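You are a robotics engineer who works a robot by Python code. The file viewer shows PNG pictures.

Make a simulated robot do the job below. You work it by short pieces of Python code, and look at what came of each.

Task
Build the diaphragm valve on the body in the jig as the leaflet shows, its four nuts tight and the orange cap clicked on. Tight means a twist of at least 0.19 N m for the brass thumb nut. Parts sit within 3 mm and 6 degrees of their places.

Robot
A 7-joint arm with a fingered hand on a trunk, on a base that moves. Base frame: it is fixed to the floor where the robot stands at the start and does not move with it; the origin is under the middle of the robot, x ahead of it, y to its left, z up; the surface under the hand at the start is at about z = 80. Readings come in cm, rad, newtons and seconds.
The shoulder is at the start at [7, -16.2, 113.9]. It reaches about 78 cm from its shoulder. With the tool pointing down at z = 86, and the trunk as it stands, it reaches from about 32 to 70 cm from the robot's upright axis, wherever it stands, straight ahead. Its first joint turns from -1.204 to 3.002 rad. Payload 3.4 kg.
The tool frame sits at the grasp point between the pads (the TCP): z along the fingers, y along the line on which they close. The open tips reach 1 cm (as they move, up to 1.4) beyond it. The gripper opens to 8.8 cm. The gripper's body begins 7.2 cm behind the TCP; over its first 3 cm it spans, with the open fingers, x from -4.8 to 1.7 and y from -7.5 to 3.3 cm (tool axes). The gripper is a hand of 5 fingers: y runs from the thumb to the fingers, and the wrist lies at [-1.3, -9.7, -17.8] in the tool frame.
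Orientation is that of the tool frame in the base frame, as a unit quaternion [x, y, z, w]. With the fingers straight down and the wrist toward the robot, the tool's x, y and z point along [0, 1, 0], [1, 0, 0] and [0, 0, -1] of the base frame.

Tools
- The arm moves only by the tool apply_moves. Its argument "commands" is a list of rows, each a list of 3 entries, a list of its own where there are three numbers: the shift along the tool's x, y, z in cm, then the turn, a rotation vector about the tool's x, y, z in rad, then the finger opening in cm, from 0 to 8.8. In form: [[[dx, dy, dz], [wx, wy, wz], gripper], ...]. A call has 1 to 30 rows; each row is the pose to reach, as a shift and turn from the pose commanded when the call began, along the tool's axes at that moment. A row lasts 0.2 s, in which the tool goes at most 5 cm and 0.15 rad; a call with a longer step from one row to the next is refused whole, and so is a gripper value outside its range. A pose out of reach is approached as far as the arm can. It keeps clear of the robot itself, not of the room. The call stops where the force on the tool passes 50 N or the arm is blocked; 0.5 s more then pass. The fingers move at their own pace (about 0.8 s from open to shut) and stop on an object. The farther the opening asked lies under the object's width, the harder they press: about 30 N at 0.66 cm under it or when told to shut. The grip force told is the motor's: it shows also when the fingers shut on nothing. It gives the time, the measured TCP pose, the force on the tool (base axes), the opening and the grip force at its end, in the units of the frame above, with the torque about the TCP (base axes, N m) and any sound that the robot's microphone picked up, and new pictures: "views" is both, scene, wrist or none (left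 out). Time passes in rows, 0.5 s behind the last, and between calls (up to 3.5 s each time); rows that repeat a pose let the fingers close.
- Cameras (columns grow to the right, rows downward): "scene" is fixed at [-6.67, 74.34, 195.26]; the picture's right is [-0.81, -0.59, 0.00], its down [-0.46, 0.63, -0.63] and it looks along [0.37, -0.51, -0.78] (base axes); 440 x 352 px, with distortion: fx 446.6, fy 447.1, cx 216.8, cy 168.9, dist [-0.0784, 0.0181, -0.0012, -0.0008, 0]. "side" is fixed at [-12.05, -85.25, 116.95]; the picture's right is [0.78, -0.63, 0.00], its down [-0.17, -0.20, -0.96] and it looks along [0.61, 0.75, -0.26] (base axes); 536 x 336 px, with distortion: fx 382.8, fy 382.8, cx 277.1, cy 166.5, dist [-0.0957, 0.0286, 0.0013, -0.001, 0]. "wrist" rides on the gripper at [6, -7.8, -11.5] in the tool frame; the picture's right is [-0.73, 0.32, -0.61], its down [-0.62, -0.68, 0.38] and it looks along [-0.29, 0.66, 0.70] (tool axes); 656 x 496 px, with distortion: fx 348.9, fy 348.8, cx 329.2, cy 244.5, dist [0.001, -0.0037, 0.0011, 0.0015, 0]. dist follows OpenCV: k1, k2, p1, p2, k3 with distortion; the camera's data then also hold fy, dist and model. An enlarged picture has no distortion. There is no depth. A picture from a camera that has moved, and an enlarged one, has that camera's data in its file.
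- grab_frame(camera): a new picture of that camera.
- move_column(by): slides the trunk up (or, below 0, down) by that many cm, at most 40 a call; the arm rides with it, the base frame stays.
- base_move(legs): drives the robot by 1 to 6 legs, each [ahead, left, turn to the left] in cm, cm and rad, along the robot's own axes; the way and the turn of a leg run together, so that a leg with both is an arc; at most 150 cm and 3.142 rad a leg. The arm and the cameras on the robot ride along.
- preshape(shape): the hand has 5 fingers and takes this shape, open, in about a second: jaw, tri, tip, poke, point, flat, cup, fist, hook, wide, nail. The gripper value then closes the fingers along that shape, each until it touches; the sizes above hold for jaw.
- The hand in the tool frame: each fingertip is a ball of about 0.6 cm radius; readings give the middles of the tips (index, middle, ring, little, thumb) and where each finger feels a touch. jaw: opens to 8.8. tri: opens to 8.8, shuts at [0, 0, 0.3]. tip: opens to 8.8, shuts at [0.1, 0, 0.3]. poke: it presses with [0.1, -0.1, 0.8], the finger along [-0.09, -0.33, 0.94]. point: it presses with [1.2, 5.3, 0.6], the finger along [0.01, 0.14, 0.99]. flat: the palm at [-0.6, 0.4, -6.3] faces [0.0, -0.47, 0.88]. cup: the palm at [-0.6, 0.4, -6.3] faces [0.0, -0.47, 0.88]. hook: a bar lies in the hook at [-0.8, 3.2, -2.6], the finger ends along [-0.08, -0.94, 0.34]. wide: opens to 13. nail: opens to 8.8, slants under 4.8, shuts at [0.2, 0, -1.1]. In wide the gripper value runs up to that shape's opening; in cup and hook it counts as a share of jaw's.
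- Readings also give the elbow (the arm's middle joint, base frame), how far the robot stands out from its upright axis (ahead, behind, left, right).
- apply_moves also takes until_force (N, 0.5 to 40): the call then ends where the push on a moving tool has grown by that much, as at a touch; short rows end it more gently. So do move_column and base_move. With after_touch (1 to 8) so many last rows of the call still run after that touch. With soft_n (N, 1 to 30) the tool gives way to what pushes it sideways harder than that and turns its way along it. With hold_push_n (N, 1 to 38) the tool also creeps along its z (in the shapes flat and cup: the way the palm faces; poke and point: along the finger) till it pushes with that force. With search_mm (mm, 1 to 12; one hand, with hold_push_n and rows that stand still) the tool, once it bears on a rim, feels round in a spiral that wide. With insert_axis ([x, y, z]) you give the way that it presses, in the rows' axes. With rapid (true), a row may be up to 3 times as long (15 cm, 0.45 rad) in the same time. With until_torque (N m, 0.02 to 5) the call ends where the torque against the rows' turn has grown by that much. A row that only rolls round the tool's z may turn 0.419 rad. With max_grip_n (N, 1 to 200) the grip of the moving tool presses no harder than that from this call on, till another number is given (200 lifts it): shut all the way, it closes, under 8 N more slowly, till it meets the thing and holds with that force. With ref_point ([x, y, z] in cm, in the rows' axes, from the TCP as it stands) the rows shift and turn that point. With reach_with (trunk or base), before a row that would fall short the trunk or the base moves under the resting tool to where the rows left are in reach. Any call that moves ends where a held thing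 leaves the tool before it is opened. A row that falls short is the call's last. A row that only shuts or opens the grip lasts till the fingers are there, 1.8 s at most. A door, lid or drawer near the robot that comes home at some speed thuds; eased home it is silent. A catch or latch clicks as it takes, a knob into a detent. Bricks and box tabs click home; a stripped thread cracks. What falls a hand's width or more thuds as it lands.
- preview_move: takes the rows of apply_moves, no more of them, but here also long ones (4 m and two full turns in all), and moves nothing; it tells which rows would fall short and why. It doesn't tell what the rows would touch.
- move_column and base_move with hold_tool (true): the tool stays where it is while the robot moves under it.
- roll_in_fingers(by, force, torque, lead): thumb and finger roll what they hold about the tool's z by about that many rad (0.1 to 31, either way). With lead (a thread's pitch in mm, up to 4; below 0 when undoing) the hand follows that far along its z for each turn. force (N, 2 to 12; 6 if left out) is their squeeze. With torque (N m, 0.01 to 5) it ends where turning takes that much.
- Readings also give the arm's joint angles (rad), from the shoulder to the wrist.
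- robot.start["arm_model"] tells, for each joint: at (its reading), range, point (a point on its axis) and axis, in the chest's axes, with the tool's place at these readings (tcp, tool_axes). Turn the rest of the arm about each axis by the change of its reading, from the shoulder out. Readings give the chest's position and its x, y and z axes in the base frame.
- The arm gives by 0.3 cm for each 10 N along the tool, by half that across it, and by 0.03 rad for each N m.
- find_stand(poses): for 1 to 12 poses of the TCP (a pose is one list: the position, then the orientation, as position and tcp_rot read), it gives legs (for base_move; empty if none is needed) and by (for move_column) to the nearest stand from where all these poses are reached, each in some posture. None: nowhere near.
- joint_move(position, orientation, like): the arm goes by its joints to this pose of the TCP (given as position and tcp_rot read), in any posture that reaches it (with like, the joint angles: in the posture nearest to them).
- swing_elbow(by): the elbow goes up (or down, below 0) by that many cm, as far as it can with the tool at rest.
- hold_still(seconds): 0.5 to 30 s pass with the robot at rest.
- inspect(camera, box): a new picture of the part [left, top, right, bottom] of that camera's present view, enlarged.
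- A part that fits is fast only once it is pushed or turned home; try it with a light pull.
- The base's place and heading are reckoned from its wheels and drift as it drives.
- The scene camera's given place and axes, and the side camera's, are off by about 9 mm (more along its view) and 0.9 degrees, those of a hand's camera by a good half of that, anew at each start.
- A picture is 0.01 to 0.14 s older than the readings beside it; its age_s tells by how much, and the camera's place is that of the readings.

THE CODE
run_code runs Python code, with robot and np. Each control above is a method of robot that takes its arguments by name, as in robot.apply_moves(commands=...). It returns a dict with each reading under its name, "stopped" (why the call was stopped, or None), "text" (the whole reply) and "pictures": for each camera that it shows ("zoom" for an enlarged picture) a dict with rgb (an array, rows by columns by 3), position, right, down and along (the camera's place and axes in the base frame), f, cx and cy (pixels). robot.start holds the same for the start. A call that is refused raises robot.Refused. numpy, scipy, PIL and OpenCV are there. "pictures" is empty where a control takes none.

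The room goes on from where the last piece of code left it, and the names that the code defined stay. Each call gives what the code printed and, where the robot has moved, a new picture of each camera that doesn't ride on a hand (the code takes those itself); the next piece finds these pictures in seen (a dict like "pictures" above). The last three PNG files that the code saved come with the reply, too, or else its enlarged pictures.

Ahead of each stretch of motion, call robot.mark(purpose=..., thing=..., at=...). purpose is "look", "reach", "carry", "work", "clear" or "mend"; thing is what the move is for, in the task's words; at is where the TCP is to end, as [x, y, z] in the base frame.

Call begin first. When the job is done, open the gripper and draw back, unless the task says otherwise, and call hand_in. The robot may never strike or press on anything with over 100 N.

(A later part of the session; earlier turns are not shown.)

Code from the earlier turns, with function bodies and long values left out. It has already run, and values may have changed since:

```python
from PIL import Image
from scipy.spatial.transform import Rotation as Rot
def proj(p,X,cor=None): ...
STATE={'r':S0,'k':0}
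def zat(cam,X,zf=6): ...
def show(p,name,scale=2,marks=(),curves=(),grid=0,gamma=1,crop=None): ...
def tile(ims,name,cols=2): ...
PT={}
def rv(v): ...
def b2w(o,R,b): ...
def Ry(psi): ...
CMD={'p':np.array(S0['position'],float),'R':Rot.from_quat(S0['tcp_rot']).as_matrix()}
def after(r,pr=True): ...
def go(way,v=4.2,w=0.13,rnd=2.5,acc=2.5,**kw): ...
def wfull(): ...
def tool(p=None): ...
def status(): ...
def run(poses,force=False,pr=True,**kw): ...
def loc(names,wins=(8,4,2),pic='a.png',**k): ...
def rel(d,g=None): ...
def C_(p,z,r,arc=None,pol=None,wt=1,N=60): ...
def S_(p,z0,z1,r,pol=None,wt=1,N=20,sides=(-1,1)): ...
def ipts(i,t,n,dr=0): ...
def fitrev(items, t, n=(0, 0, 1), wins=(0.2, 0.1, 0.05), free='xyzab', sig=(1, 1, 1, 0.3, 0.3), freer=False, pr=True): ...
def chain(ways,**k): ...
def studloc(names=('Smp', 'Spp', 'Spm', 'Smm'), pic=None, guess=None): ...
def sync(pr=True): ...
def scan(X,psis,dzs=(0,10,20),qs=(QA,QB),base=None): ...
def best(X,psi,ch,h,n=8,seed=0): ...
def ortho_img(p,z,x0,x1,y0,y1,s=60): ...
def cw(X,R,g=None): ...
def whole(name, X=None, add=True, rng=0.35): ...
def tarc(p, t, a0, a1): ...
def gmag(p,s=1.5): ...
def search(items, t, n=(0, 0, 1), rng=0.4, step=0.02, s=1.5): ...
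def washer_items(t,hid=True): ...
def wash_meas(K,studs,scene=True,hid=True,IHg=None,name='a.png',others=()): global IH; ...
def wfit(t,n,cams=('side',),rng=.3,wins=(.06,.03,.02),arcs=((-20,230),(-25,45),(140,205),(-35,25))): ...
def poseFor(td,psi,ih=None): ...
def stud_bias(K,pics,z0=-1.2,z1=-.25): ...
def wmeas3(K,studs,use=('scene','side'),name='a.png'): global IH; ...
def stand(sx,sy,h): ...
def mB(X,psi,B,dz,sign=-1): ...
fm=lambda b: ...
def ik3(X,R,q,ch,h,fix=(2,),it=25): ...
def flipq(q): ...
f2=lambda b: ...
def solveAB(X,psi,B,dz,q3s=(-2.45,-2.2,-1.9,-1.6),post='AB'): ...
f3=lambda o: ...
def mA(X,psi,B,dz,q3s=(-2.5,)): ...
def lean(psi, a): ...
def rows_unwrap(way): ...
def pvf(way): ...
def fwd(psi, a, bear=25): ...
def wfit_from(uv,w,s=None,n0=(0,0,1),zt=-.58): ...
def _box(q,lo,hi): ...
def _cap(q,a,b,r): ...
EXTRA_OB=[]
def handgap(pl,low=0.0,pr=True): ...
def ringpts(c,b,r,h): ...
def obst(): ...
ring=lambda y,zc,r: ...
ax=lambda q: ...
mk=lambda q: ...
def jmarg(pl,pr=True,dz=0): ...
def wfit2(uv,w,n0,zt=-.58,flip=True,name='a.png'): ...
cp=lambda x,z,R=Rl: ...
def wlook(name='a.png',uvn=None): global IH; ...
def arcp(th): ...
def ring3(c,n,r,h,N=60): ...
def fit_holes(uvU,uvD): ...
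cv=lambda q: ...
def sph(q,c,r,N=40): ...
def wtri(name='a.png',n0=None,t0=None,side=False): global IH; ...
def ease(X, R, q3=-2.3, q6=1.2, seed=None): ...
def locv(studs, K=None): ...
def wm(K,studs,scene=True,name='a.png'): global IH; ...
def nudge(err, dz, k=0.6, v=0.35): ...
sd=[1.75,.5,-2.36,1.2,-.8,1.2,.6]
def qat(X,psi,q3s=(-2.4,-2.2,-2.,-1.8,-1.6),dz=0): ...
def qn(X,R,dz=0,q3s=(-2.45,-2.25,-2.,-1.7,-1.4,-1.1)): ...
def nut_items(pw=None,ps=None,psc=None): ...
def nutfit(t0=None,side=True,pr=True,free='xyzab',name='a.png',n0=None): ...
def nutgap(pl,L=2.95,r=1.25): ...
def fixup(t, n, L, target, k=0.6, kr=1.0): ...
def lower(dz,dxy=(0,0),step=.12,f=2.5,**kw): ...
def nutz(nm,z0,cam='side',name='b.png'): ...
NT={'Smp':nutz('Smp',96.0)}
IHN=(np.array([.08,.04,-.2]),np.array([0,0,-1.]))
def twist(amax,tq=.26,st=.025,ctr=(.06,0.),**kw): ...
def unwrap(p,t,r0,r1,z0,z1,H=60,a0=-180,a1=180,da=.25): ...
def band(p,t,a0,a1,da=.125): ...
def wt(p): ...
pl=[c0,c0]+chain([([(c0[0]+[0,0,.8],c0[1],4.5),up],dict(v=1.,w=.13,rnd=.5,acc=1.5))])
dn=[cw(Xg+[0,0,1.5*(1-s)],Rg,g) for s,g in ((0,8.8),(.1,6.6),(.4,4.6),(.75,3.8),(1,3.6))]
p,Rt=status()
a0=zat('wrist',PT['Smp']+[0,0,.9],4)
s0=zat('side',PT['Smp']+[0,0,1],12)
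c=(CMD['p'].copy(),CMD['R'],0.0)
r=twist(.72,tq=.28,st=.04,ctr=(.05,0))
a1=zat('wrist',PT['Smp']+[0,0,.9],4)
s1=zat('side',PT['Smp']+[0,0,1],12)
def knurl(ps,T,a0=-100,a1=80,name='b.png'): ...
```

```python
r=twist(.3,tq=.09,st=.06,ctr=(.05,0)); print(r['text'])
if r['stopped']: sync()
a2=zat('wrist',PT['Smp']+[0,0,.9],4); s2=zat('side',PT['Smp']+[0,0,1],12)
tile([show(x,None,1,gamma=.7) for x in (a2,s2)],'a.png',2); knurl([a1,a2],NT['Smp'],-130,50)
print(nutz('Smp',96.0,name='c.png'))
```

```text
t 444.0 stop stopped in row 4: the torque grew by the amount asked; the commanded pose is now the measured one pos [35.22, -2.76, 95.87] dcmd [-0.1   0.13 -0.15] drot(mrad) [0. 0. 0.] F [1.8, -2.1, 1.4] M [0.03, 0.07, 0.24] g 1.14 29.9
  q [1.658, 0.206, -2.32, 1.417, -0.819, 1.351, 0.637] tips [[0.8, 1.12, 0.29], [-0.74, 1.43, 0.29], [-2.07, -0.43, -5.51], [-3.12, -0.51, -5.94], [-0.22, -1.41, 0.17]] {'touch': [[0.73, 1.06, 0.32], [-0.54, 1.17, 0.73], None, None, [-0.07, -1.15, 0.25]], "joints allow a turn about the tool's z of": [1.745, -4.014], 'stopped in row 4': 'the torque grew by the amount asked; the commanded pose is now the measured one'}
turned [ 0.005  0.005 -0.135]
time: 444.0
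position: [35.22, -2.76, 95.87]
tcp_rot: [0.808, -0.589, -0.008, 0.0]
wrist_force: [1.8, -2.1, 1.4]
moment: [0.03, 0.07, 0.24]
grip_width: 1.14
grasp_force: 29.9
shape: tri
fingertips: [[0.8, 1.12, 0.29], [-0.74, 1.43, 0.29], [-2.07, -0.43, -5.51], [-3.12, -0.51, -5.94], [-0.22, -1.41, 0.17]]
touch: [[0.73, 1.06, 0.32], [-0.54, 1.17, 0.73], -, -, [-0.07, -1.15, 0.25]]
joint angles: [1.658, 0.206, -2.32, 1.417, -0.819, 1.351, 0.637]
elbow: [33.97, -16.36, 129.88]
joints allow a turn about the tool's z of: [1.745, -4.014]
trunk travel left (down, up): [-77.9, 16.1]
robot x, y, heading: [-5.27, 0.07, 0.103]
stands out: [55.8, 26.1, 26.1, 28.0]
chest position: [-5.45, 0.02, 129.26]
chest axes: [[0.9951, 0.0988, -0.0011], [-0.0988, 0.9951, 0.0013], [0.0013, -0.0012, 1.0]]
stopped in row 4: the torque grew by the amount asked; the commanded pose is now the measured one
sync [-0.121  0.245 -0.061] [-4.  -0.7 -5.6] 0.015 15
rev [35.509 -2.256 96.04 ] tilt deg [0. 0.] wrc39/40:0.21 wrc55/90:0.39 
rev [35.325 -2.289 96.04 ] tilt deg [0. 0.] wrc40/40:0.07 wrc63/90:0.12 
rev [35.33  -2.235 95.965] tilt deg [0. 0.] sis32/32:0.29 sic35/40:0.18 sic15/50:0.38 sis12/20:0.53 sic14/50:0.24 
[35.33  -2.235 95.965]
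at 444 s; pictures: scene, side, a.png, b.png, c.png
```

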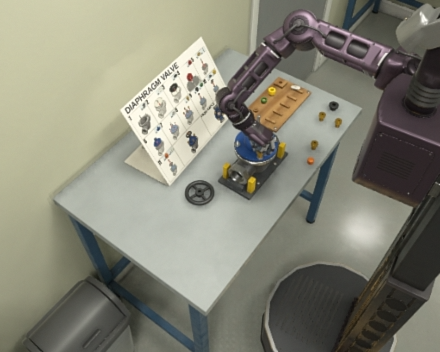

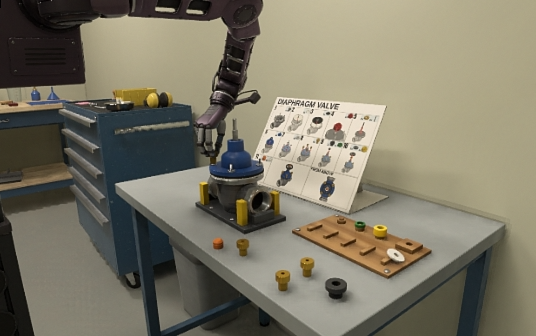

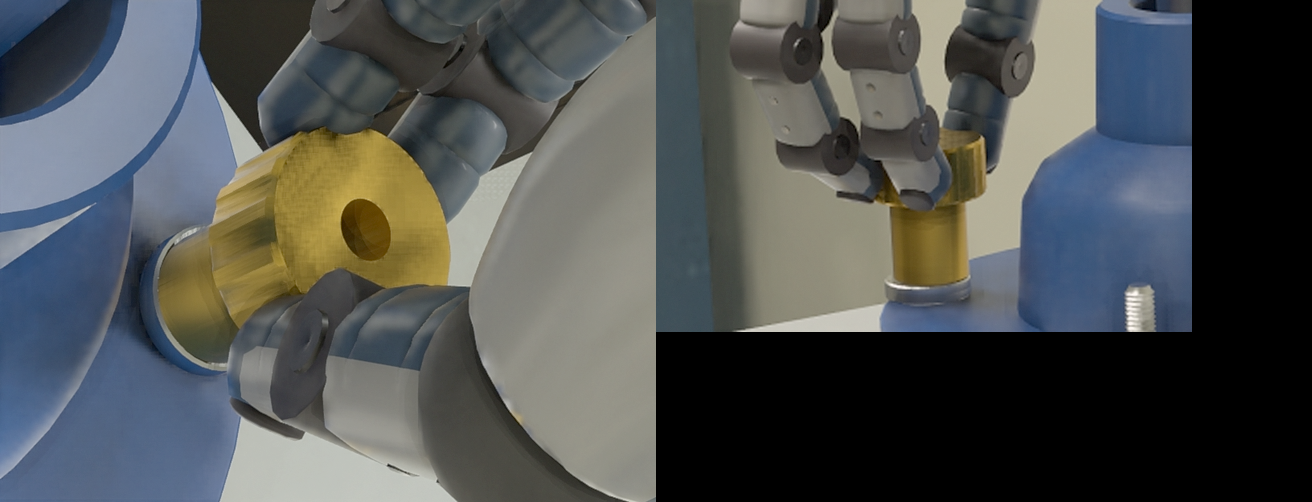

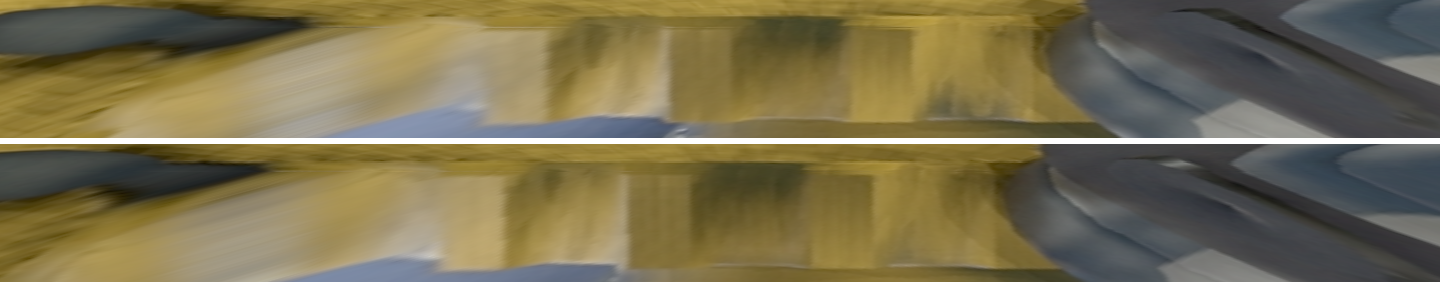

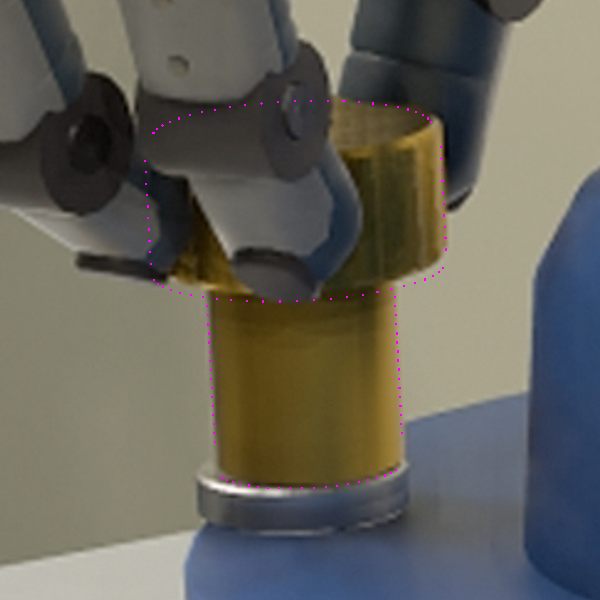

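```python
NT['Smp']=np.r_[PT['Smp'][:2],96.0]
print(EXTRA_OB)
p,Rt=tool(); CMD['g']=0.0
Xn,Rn=poseFor(PT['nutC'],-85,IHN); print(Xn)
c0=(CMD['p'].copy(),CMD['R'],4.6)
W=[(35.0,-2.4,98.6,-152),(32.5,-6,101,-122),(31.5,-17,99.5,-95),(32.5,-32,92,-87)]
way=[cw(w[:3],ease(w[:3],Ry(w[3]),q6=1.25 if i==0 else 1.2),5.5) for i,w in enumerate(W)]+[cw(Xn+[0,0,3.2],Rn,6.5)]
pl=[c0]+chain([(way,dict(v=3.6,w=.12,rnd=2.5,acc=3))]); pl=[(a,b,max(g,4.6)) for a,b,g in pl]; print(len(pl)); jmarg(pl); print(handgap(pl))
```

```text
[]
[ 32.085 -39.848  82.66 ]
ease [35.  -2.4 98.6] tilt 7.3 q [ 1.76  0.29 -2.3   1.63 -0.92  1.25  0.63] 0.0
ease [ 32.5  -6.  101. ] tilt 16.9 q [ 1.88  0.46 -2.3   2.01 -1.23  1.2   0.42] 0.0
ease [ 31.5 -17.   99.5] tilt 33.1 q [ 1.83  1.12 -2.3   2.29 -1.8   1.21 -0.17] 0.0
ease [ 32.5 -32.   92. ] tilt 17.2 q [ 1.58  1.37 -2.3   2.1  -2.31  1.2  -0.52] 0.0
22
jm 0.14/6 0.16/6 0.17/6 0.22/6 0.24/6 0.25/6 0.27/6 0.28/6 0.28/6 0.27/6 0.26/6 0.24/6 0.22/4 0.21/6 0.18/6 0.17/6 0.19/6 0.22/6 0.21/6 0.19/6 0.19/6 0.19/6 q [ 1.39  1.19 -2.37  1.81 -2.42  1.23 -0.43]
0.7ti 1.1ti 1.7fi 2.0fi 2.3ti 2.5ti 2.9th 3.2th 2.9th 3.4th 4.4ti 5.7ti 7.3ti 8.8ti 8.7ti 9.6ti 11.0ti 12.1ti 13.4ti 15.2ti 15.6ca 15.3ca | min (np.float64(0.6656542021088387), 'tips', array([35.4, -2.2, 96. ]))
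0.6656542021088387
at 444 s; pictures: none, as the robot has not moved
```

```python
robot.mark(purpose='clear',thing='brass thumb nut',at=[float(v) for v in pl[4][0]])
robot.mark(purpose='reach',thing='brass thumb nut',at=[float(v) for v in cw(Xn,Rn)[0]])
r=run(pl)
r=after(robot.preshape(shape='tip'),False); CMD['g']=8.8
loc(['nutC','nutD','gland'],pic='b.png',pol=None,wins=(12,6,3,2)); p,Rt=status(); print('nut in tool',Rt.T@(PT['nutC']-p))
show(wfull(),'a.png',1.3,gamma=.8)
```

```text
t 449.8 stop None pos [31.37, -40.42, 85.88] dcmd [-0.071 -0.186  0.02 ] drot(mrad) [ 0.1 -2.   3.7] F [0.0, -0.4, -0.3] M [0.01, -0.02, 0.04] g 6.23 0.0
  q [1.321, 1.208, -2.279, 1.81, -2.438, 1.255, -0.457] tips [[0.72, 3.9, 0.34], [-0.7, 3.75, 0.27], [-2.15, -0.57, -4.7], [-3.05, -0.79, -5.22], [0.07, -3.96, 0.2]] {"joints allow a turn about the tool's z of": [4.363, -0.524]}
nutC X=[ 32.228 -39.889  82.86 ] r=0.338 rms=0.09 n=80 d [ 0.06  -0.008  0.   ]
nutD X=[ 25.945 -40.513  82.861] r=0.322 rms=99.00 n=0 d [0. 0. 0.]
   rejected nutD
gland X=[ 31.424 -47.637  82.155] r=0.745 rms=0.10 n=53 d [0.069 0.005 0.   ]
cost 130.8 nobs 588
scene [-9.079 -8.787 -3.524 -0.552 -0.352 -1.003] +- [0.701 0.998 1.061 0.14  0.108 0.131]
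side [ 6.894  0.582  9.537  0.604 -0.07   1.417] +- [0.71  1.209 0.658 0.131 0.079 0.103]
wrist [1.375 1.911 1.298 0.114 0.438 0.088] +- [0.714 0.662 0.794 0.027 0.027 0.026]
base 1 [-0.055  0.284  0.004]
base 2 [-0.001  0.316  0.008]
base 3 [0.091 0.314 0.005]
base 4 [0.21  0.271 0.008]
base 5 [0.187 0.386 0.009]
base 6 [0.204 0.478 0.011]
station [-0.     0.    -0.    -0.047  0.016  0.014]
true [ 31.968 -39.909  85.821] true-cmd [-0.115 -0.062 -0.039] rot [-0.7  0.3  1.9] true-read [-0.035  0.075 -0.079]
nut in tool [ 0.203 -0.012  2.962]
at 451 s; pictures: scene, side, b.png, a.png
```

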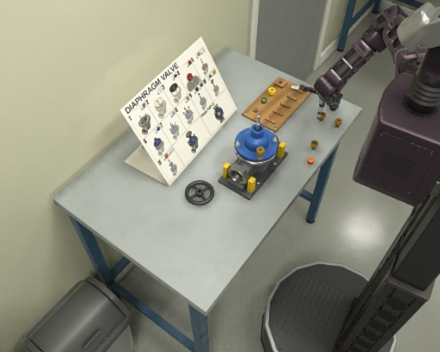

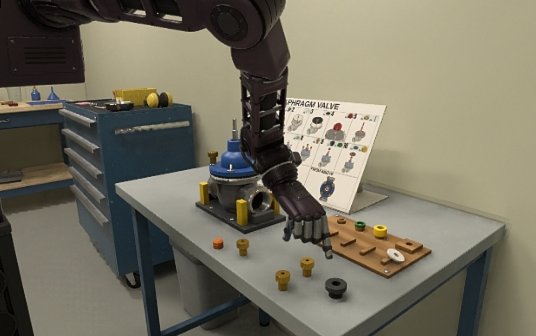

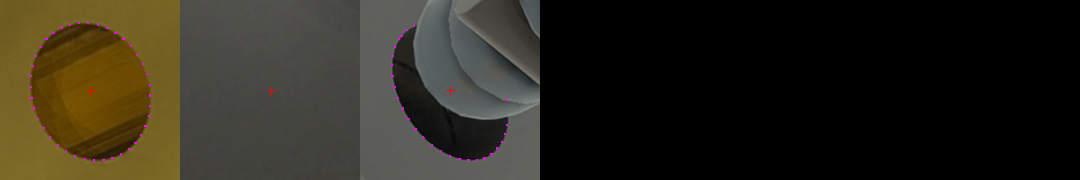

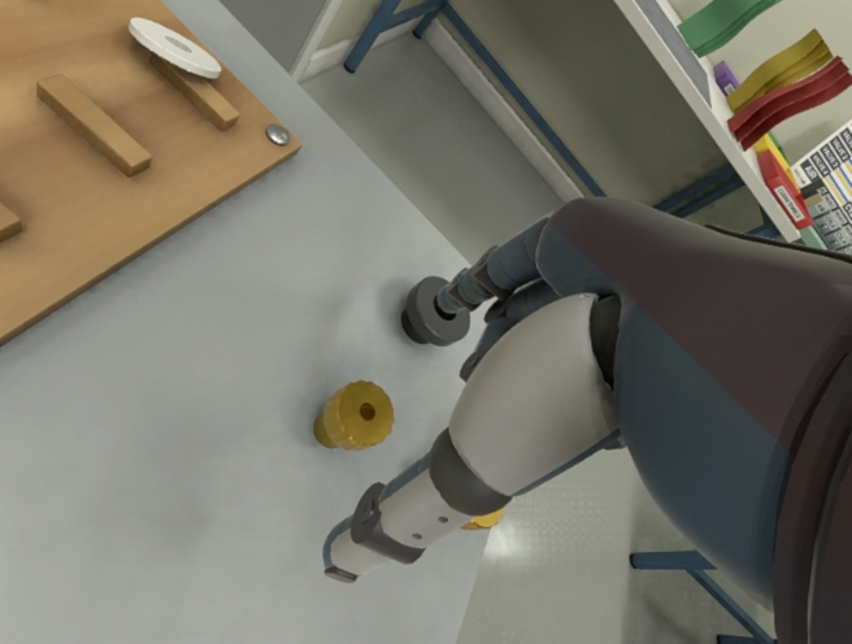

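```python
def descend(X,R,g=3.6,k=.6,fr=(.15,.42,.7,.9,1.),gs=None,f=4):
    p,Rt=tool(); cp_,_=b2w(CMD['p'],CMD['R'],STATE['b']); lag=p-cp_; lag[2]=0; c=cw(X-k*lag,R); p0,R0,g0=CMD['p'].copy(),CMD['R'],CMD['g']; w=Rot.from_matrix(c[1]@R0.T).as_rotvec(); pl=[]
    for i,s in enumerate(fr):
        sx=min(1,s*1.6); q=p0+(c[0]-p0)*[sx,sx,s]; pl.append((q,rv(w*sx)@R0,g0+(g-g0)*min(1,(i+1)/3)))
    r=run(pl,until_force=f) if f else run(pl)
    if r['stopped']: sync()
    return r
Xn,Rn=poseFor(PT['nutC'],-85,IHN)
r=descend(Xn,Rn)
loc(['nutC'],pic=None,pol=None,wins=(12,6,3,2)); p,Rt=status(); print('nut in tool',Rt.T@(PT['nutC']-p))
show(zat('wrist',PT['nutC']-[0,0,1],3),'a.png',1,gamma=.7)
```

```text
t 452.6 stop None pos [31.75, -40.23, 82.72] dcmd [ 0.237 -0.032  0.061] drot(mrad) [ 0.2 -4.   3.6] F [-0.2, -0.6, 1.0] M [0.02, 0.03, 0.0] g 3.53 0.0
  q [1.206, 1.134, -2.236, 1.7, -2.449, 1.196, -0.422] tips [[0.01, 2.26, 0.27], [-0.72, -0.32, -3.94], [-2.1, -0.64, -4.57], [-3.18, -0.65, -5.12], [-0.03, -2.55, 0.29]] {"joints allow a turn about the tool's z of": [4.363, -0.524]}
nutC X=[ 32.09  -39.894  82.859] r=0.338 rms=0.12 n=80 d [-0.079 -0.013  0.   ]
cost 131.3 nobs 590
scene [-9.094 -8.755 -3.499 -0.556 -0.354 -1.007] +- [0.7   0.997 1.057 0.139 0.108 0.131]
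side [ 6.862  0.635  9.559  0.599 -0.074  1.413] +- [0.708 1.204 0.657 0.131 0.078 0.103]
wrist [1.342 1.93  1.332 0.114 0.437 0.089] +- [0.711 0.661 0.79  0.027 0.027 0.026]
base 1 [-0.055  0.284  0.004]
base 2 [0.    0.316 0.008]
base 3 [0.09  0.313 0.005]
base 4 [0.212 0.271 0.008]
base 5 [0.186 0.386 0.009]
base 6 [0.205 0.477 0.011]
station [ 0.    -0.     0.     0.06  -0.005 -0.023]
true [ 32.24  -39.892  82.522] true-cmd [ 0.085 -0.081 -0.137] rot [-0.1 -1.   1.7] true-read [-0.152 -0.052 -0.198]
nut in tool [-0.073 -0.017 -0.338]
at 453 s; pictures: scene, side, a.png
```

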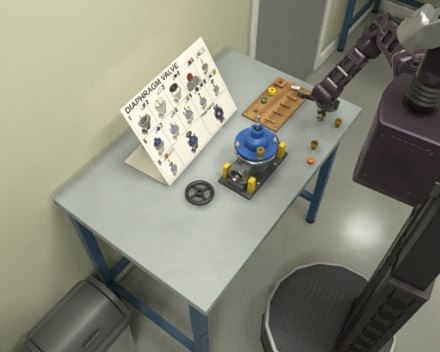

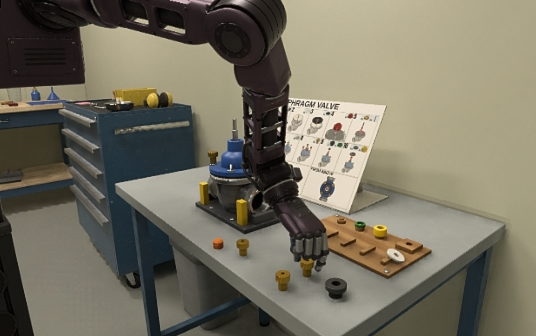

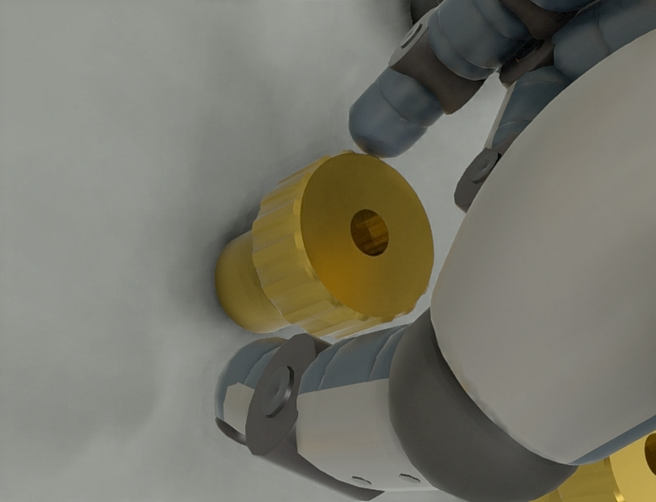

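```python
t,n,ih=nutfit(t0=PT['nutC'],n0=(0,0,1),free='xyz')
d=ih[0]-IHN[0]; print(d)
d=np.clip(d,-.25,.25)
c=rel(d*[1,.7,.8],3.0)
r=run([c,(c[0],c[1],2.8)])
t,n,ih=nutfit(t0=PT['nutC'],n0=(0,0,1),free='xyz')
if abs(ih[0][0]-.08)<.1:
    r=run([(c[0],c[1],0.0)]*2,max_grip_n=8); t,n,ih=nutfit(t0=PT['nutC'],n0=(0,0,1))
```

```text
rev [ 32.149 -39.917  82.812] tilt deg [0. 0.] wrc40/40:0.09 wrc81/90:0.11 wrs16/20:0.23 wrc39/40:0.12 
in hand [-0.093  0.017 -0.29 ] [ 0.001  0.    -1.   ] foot [ 32.149 -39.917  79.862]
[-0.173 -0.023 -0.09 ]
t 453.6 stop None pos [31.5, -40.2, 82.72] dcmd [ 0.161 -0.004 -0.011] drot(mrad) [ 0.2 -4.   3.6] F [-0.7, -0.3, -0.1] M [-0.01, 0.0, 0.02] g 2.62 0.0
  q [1.208, 1.14, -2.238, 1.712, -2.454, 1.201, -0.417] tips [[0.04, 2.12, 0.42], [-0.71, -0.33, -4.0], [-2.1, -0.64, -4.57], [-3.09, -0.7, -5.1], [-0.01, -2.18, 0.28]] {"joints allow a turn about the tool's z of": [4.363, -0.524]}
rev [ 32.043 -39.801  82.877] tilt deg [0. 0.] wrc40/40:0.06 wrc82/90:0.10 wrs13/20:0.21 wrc36/40:0.08 
in hand [ 0.087  0.064 -0.207] [-0.  0. -1.] foot [ 32.043 -39.801  79.927]
t 454.9 stop None pos [31.51, -40.2, 82.7] dcmd [ 0.171 -0.004 -0.031] drot(mrad) [ 0.2 -4.   3.6] F [0.6, -0.1, -1.0] M [0.01, -0.02, -0.04] g 1.93 8.1
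  q [1.206, 1.14, -2.238, 1.712, -2.454, 1.201, -0.417] tips [[0.02, 1.5, 0.22], [-0.67, -0.29, -4.48], [-2.09, -0.54, -5.01], [-3.0, -0.64, -5.5], [-0.04, -1.54, 0.2]] {'mean force': [-0.29, 0.12, 0.27], 'touch': [[-0.02, 1.23, 0.29], None, None, None, [0.0, -1.08, 0.23]], "joints allow a turn about the tool's z of": [4.363, -0.524]}
rev [ 32.079 -39.813  82.899] tilt deg [-0.05 -1.56] wrc39/40:0.07 wrc72/90:0.06 wrs12/20:0.17 wrc30/40:0.06 
in hand [ 0.112  0.07  -0.249] [-0.003  0.027 -1.   ] foot [ 32.081 -39.733  79.95 ]
at 455 s; pictures: scene, side, a.png
```

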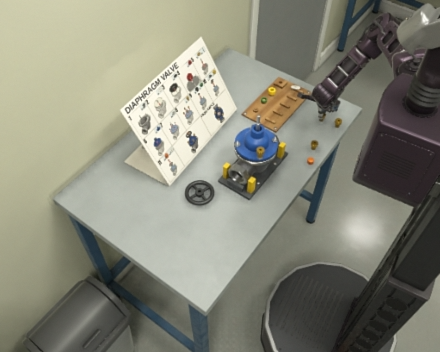

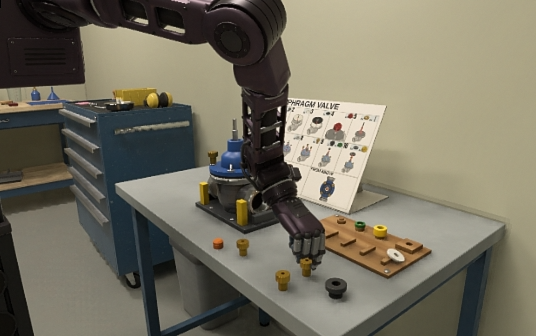

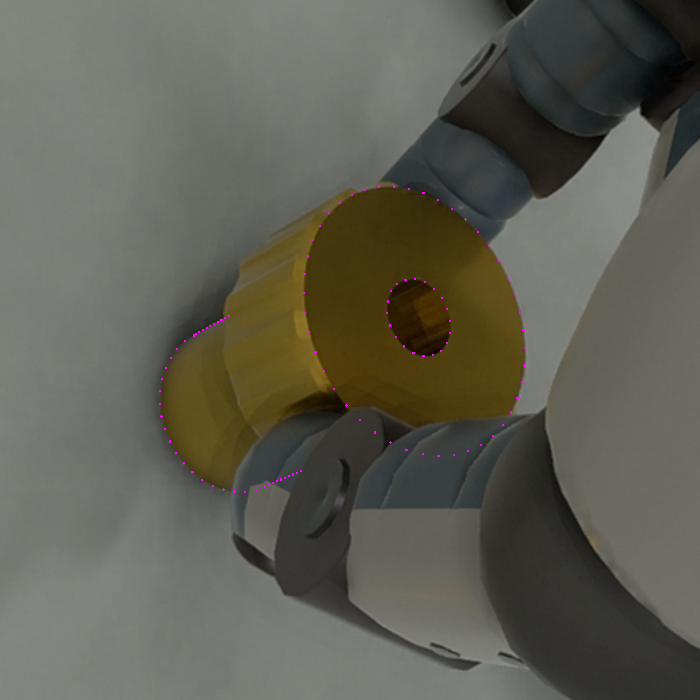

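```python
IH=(ih[0]+[0,0,.05],np.array([.012,.026,-1.])); print(sd)
Xh,Rh=poseFor(PT['Spp']+[0,0,2.95+.7],-212)
p,Rt=tool()
W=[(37,-37,91,-97),(45.5,-30,96.5,-125),(47.8,-19,100.5,-163),(48.3,-9,101.5,-198),(45.6,-2.0,101,-212)]
way=[(CMD['p']+[0,0,3.5],CMD['R'],0.)]+[cw(w[:3],ease(w[:3],Ry(w[3]),seed=sd if w[3]<-150 else None)) for w in W]+[cw(Xh+[0,0,1.3],Rh),cw(Xh,Rh)]
pl=chain([(way,dict(v=3.4,w=.12,rnd=2.5,acc=3.5))]); print(len(pl)); m=jmarg(pl); print(handgap(pl,low=3.0)); print(nutgap(pl))
```

```text
[1.75, 0.5, -2.36, 1.2, -0.8, 1.2, 0.6]
ease [ 37 -37  91] tilt 11.6 q [ 1.57  1.24 -2.3   1.81 -2.16  1.2  -0.51] 0.0
ease [ 45.5 -30.   96.5] tilt 22.8 q [ 1.74  0.99 -2.3   1.6  -1.67  1.2  -0.25] 0.0
ease [ 47.8 -19.  100.5] tilt 25.8 q [ 1.81  0.73 -2.3   1.46 -1.14  1.2   0.35] 0.0
ease [ 48.3  -9.  101.5] tilt 15.1 q [ 1.76  0.5  -2.3   1.21 -0.67  1.2   0.82] 0.0
ease [ 45.6  -2.  101. ] tilt 5.0 q [ 1.71  0.35 -2.3   1.15 -0.48  1.2   1.03] 0.0
26
jm 0.22/6 0.18/6 0.18/6 0.20/6 0.21/6 0.20/6 0.21/6 0.21/6 0.21/6 0.20/6 0.19/6 0.19/6 0.19/6 0.20/6 0.22/6 0.21/6 0.20/6 0.20/6 0.20/6 0.21/6 0.22/6 0.22/6 0.21/6 0.17/6 0.13/6 0.12/6 q [ 1.64  0.27 -2.4   1.03 -0.36  1.29  0.93]
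14.1ca 15.1ca 16.9ca 16.8th 16.0th 14.7ti 13.2ti 12.4ti 12.2ti 11.8ti 11.1fi 10.2ti 9.2fi 8.1fi 7.2ti 6.2fi 4.7fi 4.0fi 3.7fi 3.9fi 3.5fi 2.1fi 3.0ti 2.3ti 1.3ti 1.0ti | min (np.float64(0.9741825384880367), 'tips', array([43.8, -2.2, 97.9]))
0.9741825384880367
[32.3 32.2 31.  29.2 27.5 25.7 24.2 22.9 21.7 20.3 18.8 17.5 16.1 14.9 13.5 12.2 10.9  9.7  8.6  7.7  7.   5.6  5.2  4.6  4.   3.9]
at 455 s; pictures: none, as the robot has not moved
```

```python
robot.mark(purpose='carry',thing='brass thumb nut',at=[float(v) for v in cw(Xh,Rh)[0]])
r=run(pl,max_grip_n=8)
show(wfull(),'b.png',1.3,gamma=.8)
status(); t,n,ih=nutfit(); print('err',t-2.95*n-PT['Spp'])
```

```text
t 460.7 stop None pos [43.78, -2.95, 97.81] dcmd [ 0.217 -0.259 -0.068] drot(mrad) [ 3.3 -3.9  2.8] F [-0.2, 0.3, -0.6] M [-0.02, 0.01, -0.01] g 1.93 7.5
  q [1.522, 0.356, -2.072, 1.031, -0.677, 1.375, 1.079] tips [[0.02, 1.5, 0.22], [-0.7, -0.18, -4.8], [-2.14, -0.46, -5.41], [-3.12, -0.48, -5.82], [-0.04, -1.54, 0.2]] {'touch': [[0.02, 1.2, 0.35], None, None, None, [0.01, -1.1, 0.22]], "joints allow a turn about the tool's z of": [1.396, -0.175]}
true [43.865 -2.319 97.559] true-cmd [ 0.068 -0.144 -0.319] rot [ 2.7 -2.9  2.2] true-read [-0.152  0.113 -0.251]
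rev [43.731 -2.372 97.791] tilt deg [-0.1   0.56] wrc33/40:0.11 wrc68/90:0.11 wrs11/20:0.07 wrc33/40:0.07 
in hand [ 0.117  0.092 -0.229] [ 0.001  0.032 -0.999] foot [43.737 -2.401 94.841]
err [ 0.053 -0.167  0.411]
at 461 s; pictures: scene, side, b.png, a.png
```

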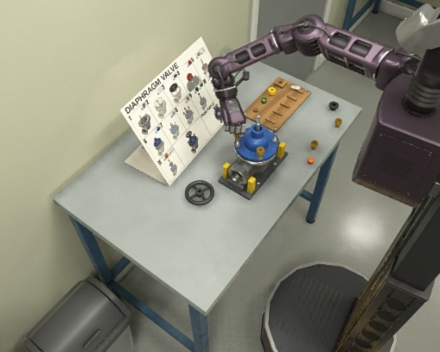

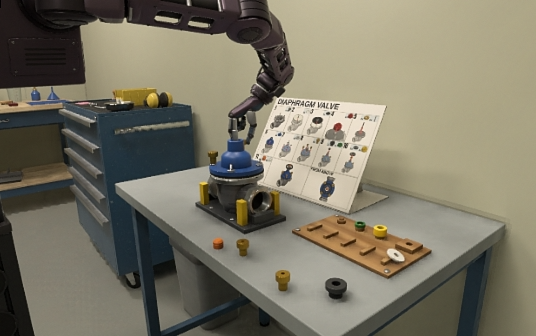

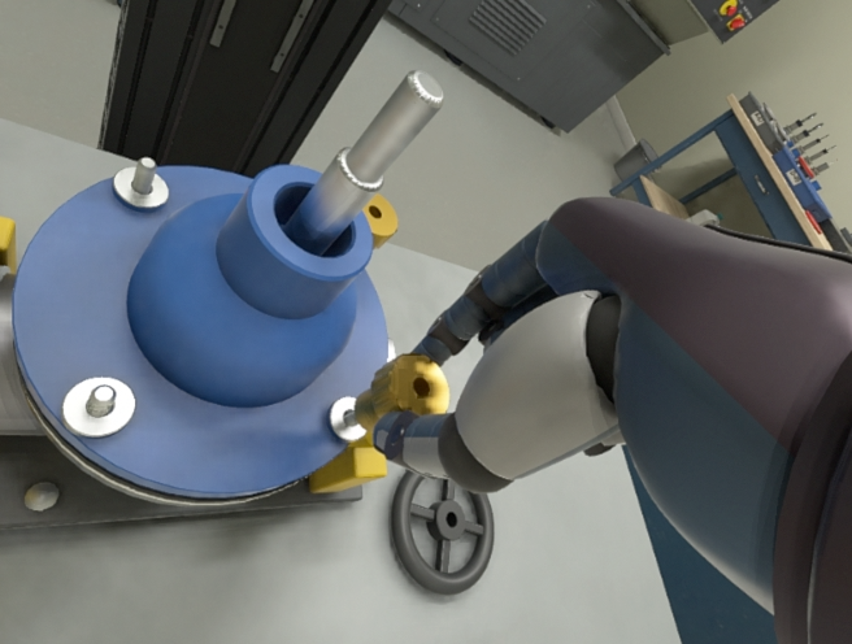

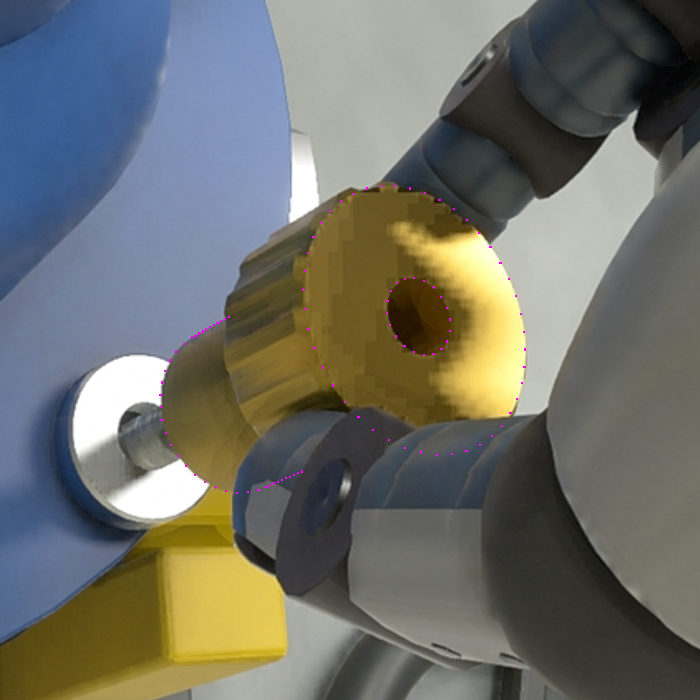

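```python
import io,contextlib
def quiet(f,*a,**k):
    b=io.StringIO()
    with contextlib.redirect_stdout(b): o=f(*a,**k)
    print('\n'.join(l for l in b.getvalue().split('\n') if l and not l.startswith(('base ','scene [','side [','wrist [','cost '))))
    return o
quiet(loc,['wheel'],pic=None,pol=None,wins=(12,6,3,2)); locv(['Spm','Smm']); status(); t,n,ih=nutfit(); print('err',t-2.95*n-PT['Spp'])
c=fixup(t,n,2.95,PT['Spp']+[0,0,.15],k=.7,kr=.7); print(c[0]-CMD['p'])
```

```text
wheel X=[47.382 12.429 81.23 ] r=0.543 rms=0.08 n=80 d [-0.163 -0.14   0.   ]
station [ 0.001 -0.001 -0.001  0.108  0.056  0.046]
shift 0.025 0.125 9.2
Spm X=[ 43.723 -10.462  94.43 ] r=0.200 rms=0.49 n=12 [0.035 0.13  0.   ] rejected
Smm X=[ 35.355 -10.464  94.43 ] r=0.200 rms=0.25 n=80 [0.019 0.129 0.   ] 
station [ 0.002 -0.001  0.001  0.137 -0.061  0.11 ]
neck X=[39.439 -6.518 99.043] r=1.318 rms=0.26 n=76 [ 0.011 -0.073  0.   ]
station [-0.    -0.     0.002  0.204 -0.014  0.184]
true [44.076 -2.363 97.742] true-cmd [ 0.271 -0.164 -0.136] rot [ 2.6 -3.3  4.5] true-read [ 0.051  0.093 -0.068]
rev [43.943 -2.414 97.975] tilt deg [-0.09  0.59] wrc34/40:0.11 wrc65/90:0.09 wrs11/20:0.05 wrc32/40:0.08 
in hand [ 0.115  0.092 -0.229] [ 0.     0.031 -1.   ] foot [43.948 -2.444 95.025]
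err [ 0.267 -0.195  0.59 ]
[-0.181  0.128 -0.48 ]
at 461 s; pictures: a.png
```

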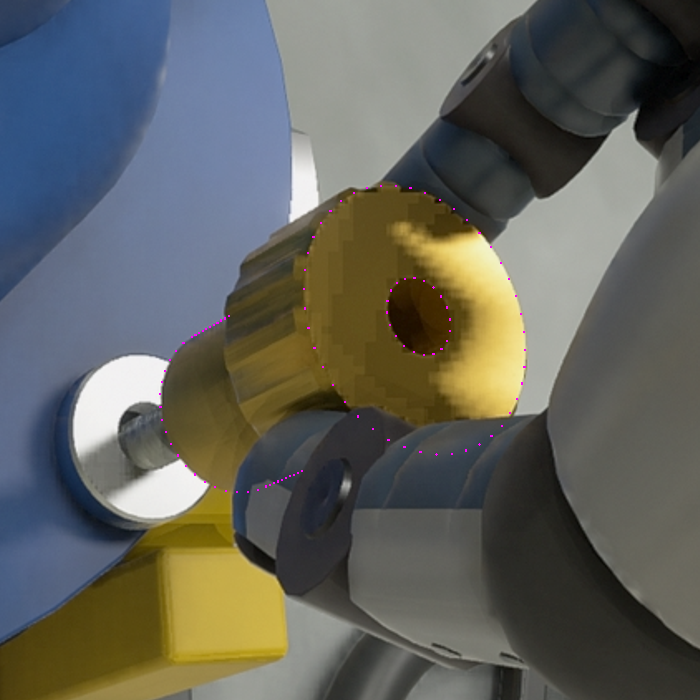

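```python
studloc(['Spm'],pic='b.png'); status(); t,n,ih=nutfit(); print('err',t-2.95*n-PT['Spp'])
def studview(nms,name='c.png'):
    ims=[]
    for nm in nms:
        pw=zat('wrist',PT[nm]-[0,0,.8],6); it=[S_(pw,-1.7,-.1,.3,N=20),C_(pw,0,.2,N=30),C_(pw,-1.41,.3,arc='near',N=20)]
        cs=[proj(pw,ipts(i,PT[nm],np.array([0,0,1.]))) for i in it]; u,v=proj(pw,PT[nm]-[0,0,.8]); h=110
        ims.append(show(pw,None,2.2,curves=cs,gamma=.8,crop=(u-h,v-h,u+h,v+h)))
    tile(ims,name,len(ims))
studview(['Spp','Spm','Smm'])
```

```text
shift 0.05 -0.025 13.6
Spm X=[ 43.723 -10.628  94.436] r=0.200 rms=0.21 n=80 [ 0.043 -0.028  0.   ] 
station [-0.    -0.001  0.001  0.151  0.005  0.144]
true [44.031 -2.328 97.704] true-cmd [ 0.223 -0.14  -0.174] rot [ 2.7 -3.7  3.7] true-read [ 0.003  0.117 -0.106]
rev [43.9   -2.382 97.935] tilt deg [-0.14  0.57] wrc34/40:0.10 wrc64/90:0.10 wrs11/20:0.04 wrc33/40:0.05 
in hand [ 0.116  0.089 -0.228] [ 0.001  0.032 -1.   ] foot [43.907 -2.411 94.986]
err [ 0.221 -0.17   0.556]
at 461 s; pictures: b.png, a.png, c.png
```

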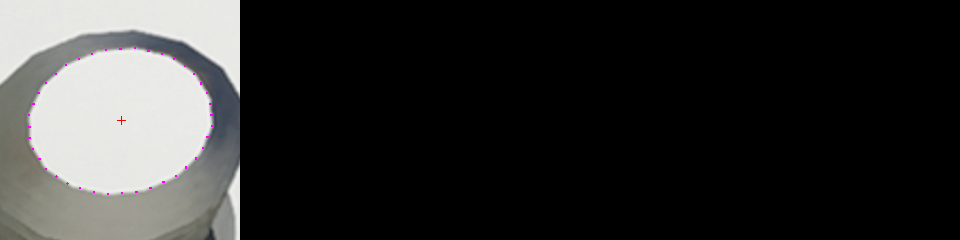

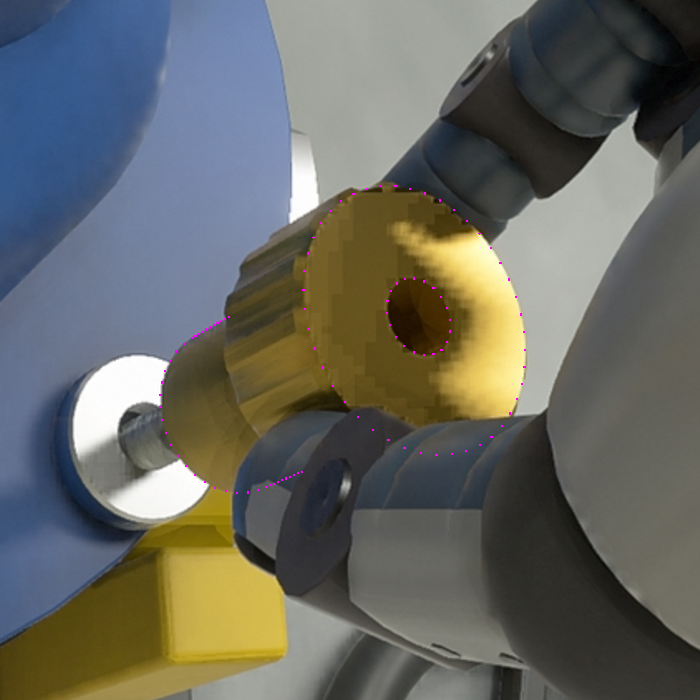

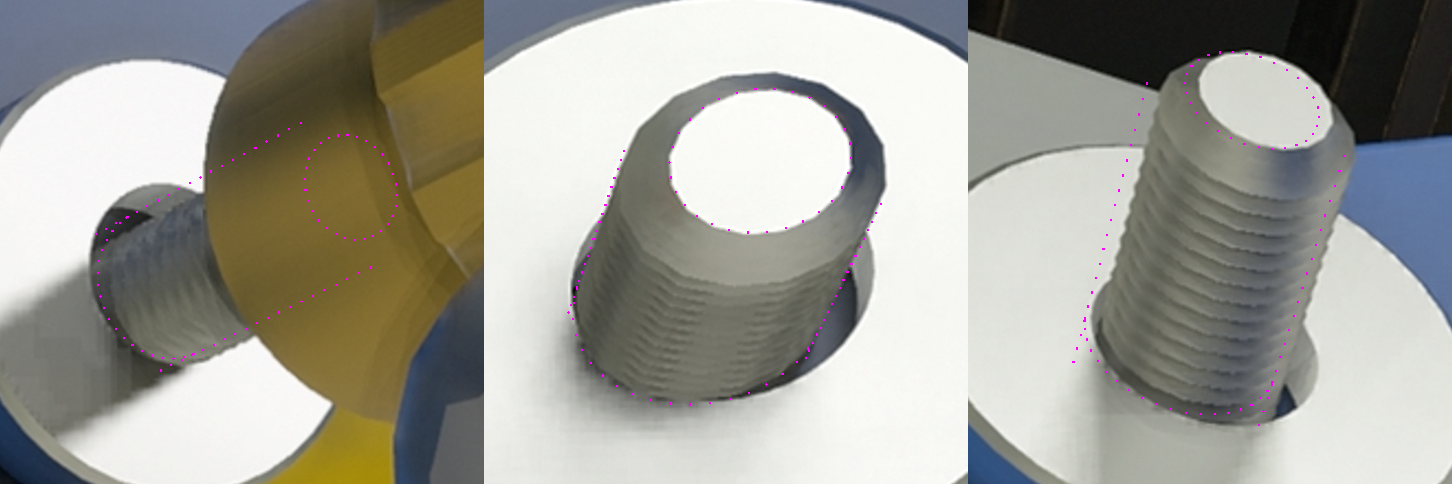

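```python
c=fixup(t,n,2.95,PT['Spp']+[0,0,.17],k=.7,kr=.7); print(c[0]-CMD['p'])
r=go([c],v=.4,w=.03,acc=1.5)
locv(['Spm','Smm']); status(); t,n,ih=nutfit(); print('err',t-2.95*n-PT['Spp']); studview(['Spp','Spm','Smm'])
```

```text
[-0.149  0.111 -0.438]
t 461.3 stop None pos [43.43, -2.54, 97.28] dcmd [ 0.016  0.04  -0.161] drot(mrad) [4.1 1.  2.7] F [0.0, 0.9, -0.4] M [0.02, 0.02, 0.01] g 1.93 8.2
  q [1.511, 0.358, -2.068, 1.035, -0.674, 1.368, 1.075] tips [[0.02, 1.5, 0.22], [-0.7, -0.18, -4.8], [-2.14, -0.46, -5.41], [-3.12, -0.48, -5.82], [-0.04, -1.54, 0.2]] {'touch': [[-0.04, 1.2, 0.26], None, None, None, [0.01, -1.11, 0.23]], "joints allow a turn about the tool's z of": [1.396, -0.175]}
shift 0.025 0.15 11.5
Spm X=[ 43.713 -10.445  94.43 ] r=0.200 rms=0.37 n=80 [0.028 0.149 0.   ] 
Smm X=[ 35.371 -10.395  94.43 ] r=0.200 rms=0.21 n=80 [0.038 0.199 0.   ] 
station [-0.    -0.     0.004 -0.017 -0.12   0.021]
neck X=[39.419 -6.484 99.036] r=1.318 rms=0.29 n=74 [-0.004 -0.035  0.   ]
station [-0.002  0.     0.003 -0.008 -0.106  0.04 ]
true [43.698 -2.181 97.28 ] true-cmd [ 0.053 -0.095 -0.161] rot [1.6 0.7 5. ] true-read [ 0.038 -0.135 -0.   ]
rev [43.568 -2.239 97.512] tilt deg [0.22 0.25] wrc34/40:0.10 wrc67/90:0.10 wrs12/20:0.04 wrc33/40:0.07 
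in hand [ 0.119  0.087 -0.228] [ 0.     0.032 -0.999] foot [43.557 -2.252 94.562]
err [-0.122 -0.012  0.132]
at 461 s; pictures: scene, side, a.png, c.png
```

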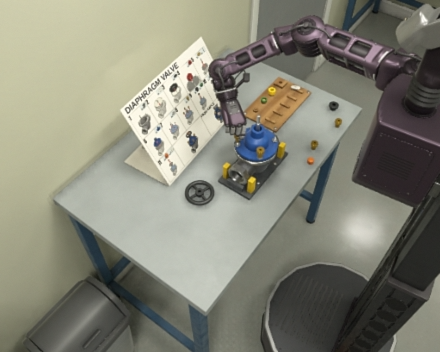

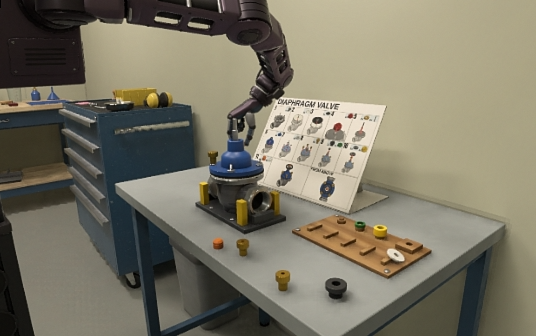

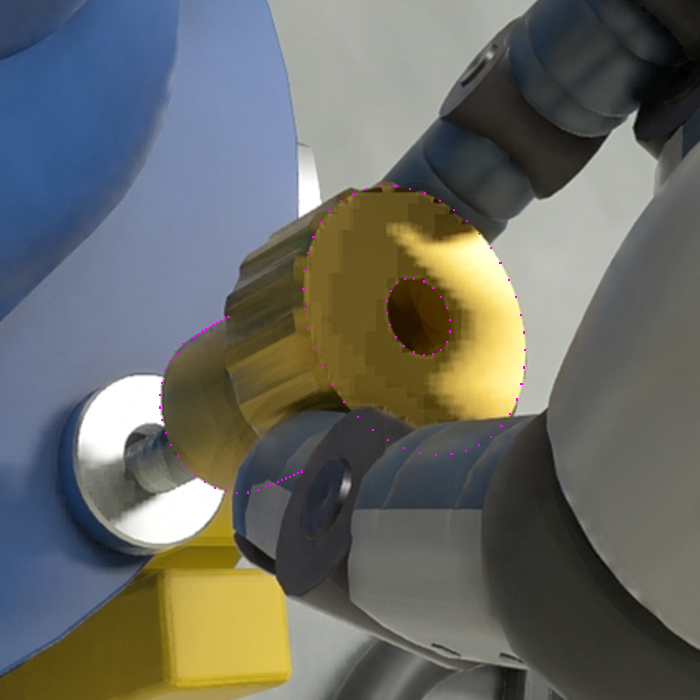

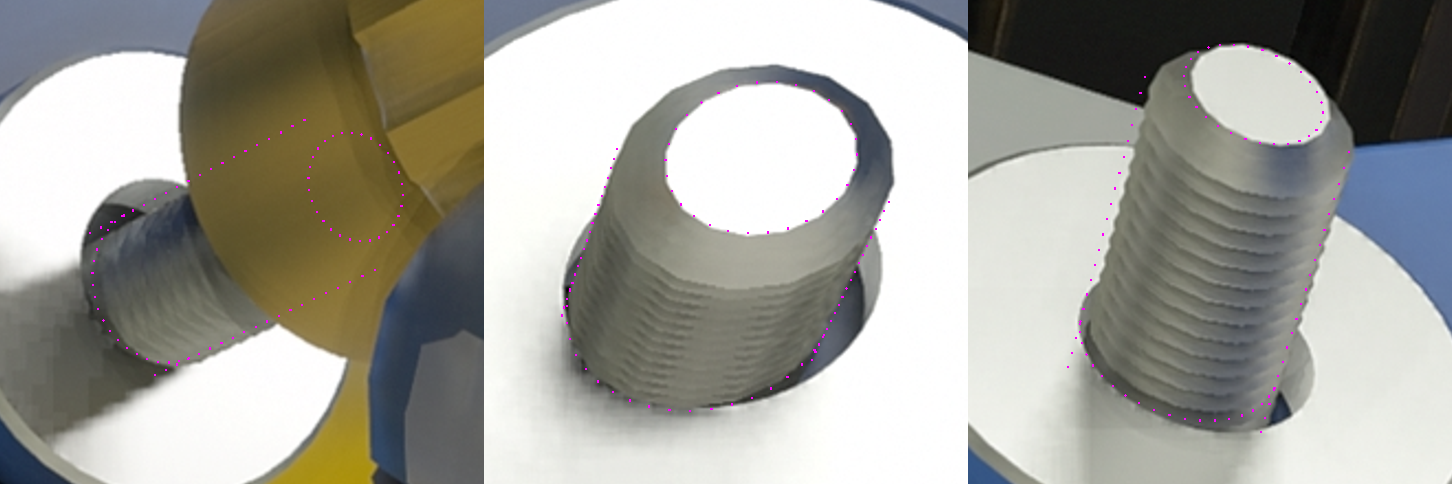

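```python
r=lower(1.45,(.08,0),f=3.5)
if r['stopped']: sync()
locv(['Spm','Smm']); status(); t,n,ih=nutfit(); print('err',t-2.95*n-PT['Spp'])
```

```text
t 464.6 stop stopped in row 13: the force on the tool changed by as much as was asked; the commanded pose now lies on the row's line, as far along as the tool got pos [43.54, -2.57, 96.37] dcmd [0.046 0.01  0.044] drot(mrad) [4.1 1.  2.7] F [0.1, -2.3, -0.3] M [-0.01, -0.01, 0.04] g 1.92 8.1
  q [1.485, 0.34, -2.066, 0.997, -0.679, 1.37, 1.056] tips [[0.09, 1.47, 0.28], [-0.7, -0.18, -4.8], [-2.14, -0.46, -5.41], [-3.12, -0.48, -5.82], [0.08, -1.61, 0.27]] {'touch': [[-0.04, 1.09, 0.35], None, None, None, [0.19, -1.19, 0.23]], "joints allow a turn about the tool's z of": [1.396, -0.175], 'stopped in row 13': "the force on the tool changed by as much as was asked; the commanded pose now lies on the row's line, as far along as the tool got"}
sync [ 0.027 -0.021 -0.087] [-0.5 -0.1  0.6] 0.013 13
shift -0.05 0.1 10.8
Spm X=[ 43.617 -10.491  94.429] r=0.200 rms=0.31 n=80 [-0.062  0.103  0.   ] 
Smm X=[ 35.258 -10.439  94.43 ] r=0.200 rms=0.19 n=80 [-0.069  0.155  0.   ] 
station [-0.    -0.     0.004  0.055 -0.079 -0.   ]
neck X=[39.443 -6.483 99.033] r=1.318 rms=0.25 n=74 [ 0.025 -0.028  0.   ]
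station [-0.    -0.001  0.004  0.055 -0.078  0.032]
true [43.811 -2.095 96.242] true-cmd [0.065 0.021 0.004] rot [ 4.6 -0.   4.4] true-read [ 0.046 -0.011 -0.128]
rev [43.719 -2.272 96.492] tilt deg [-0.19  0.06] wrc36/40:0.09 wrc66/90:0.13 wrs12/20:0.13 wrc32/40:0.06 
in hand [ 0.2   -0.007 -0.25 ] [ 0.004  0.037 -0.999] foot [43.729 -2.276 93.542]
err [ 0.054 -0.033 -0.887]
at 466 s; pictures: scene, side, a.png
```

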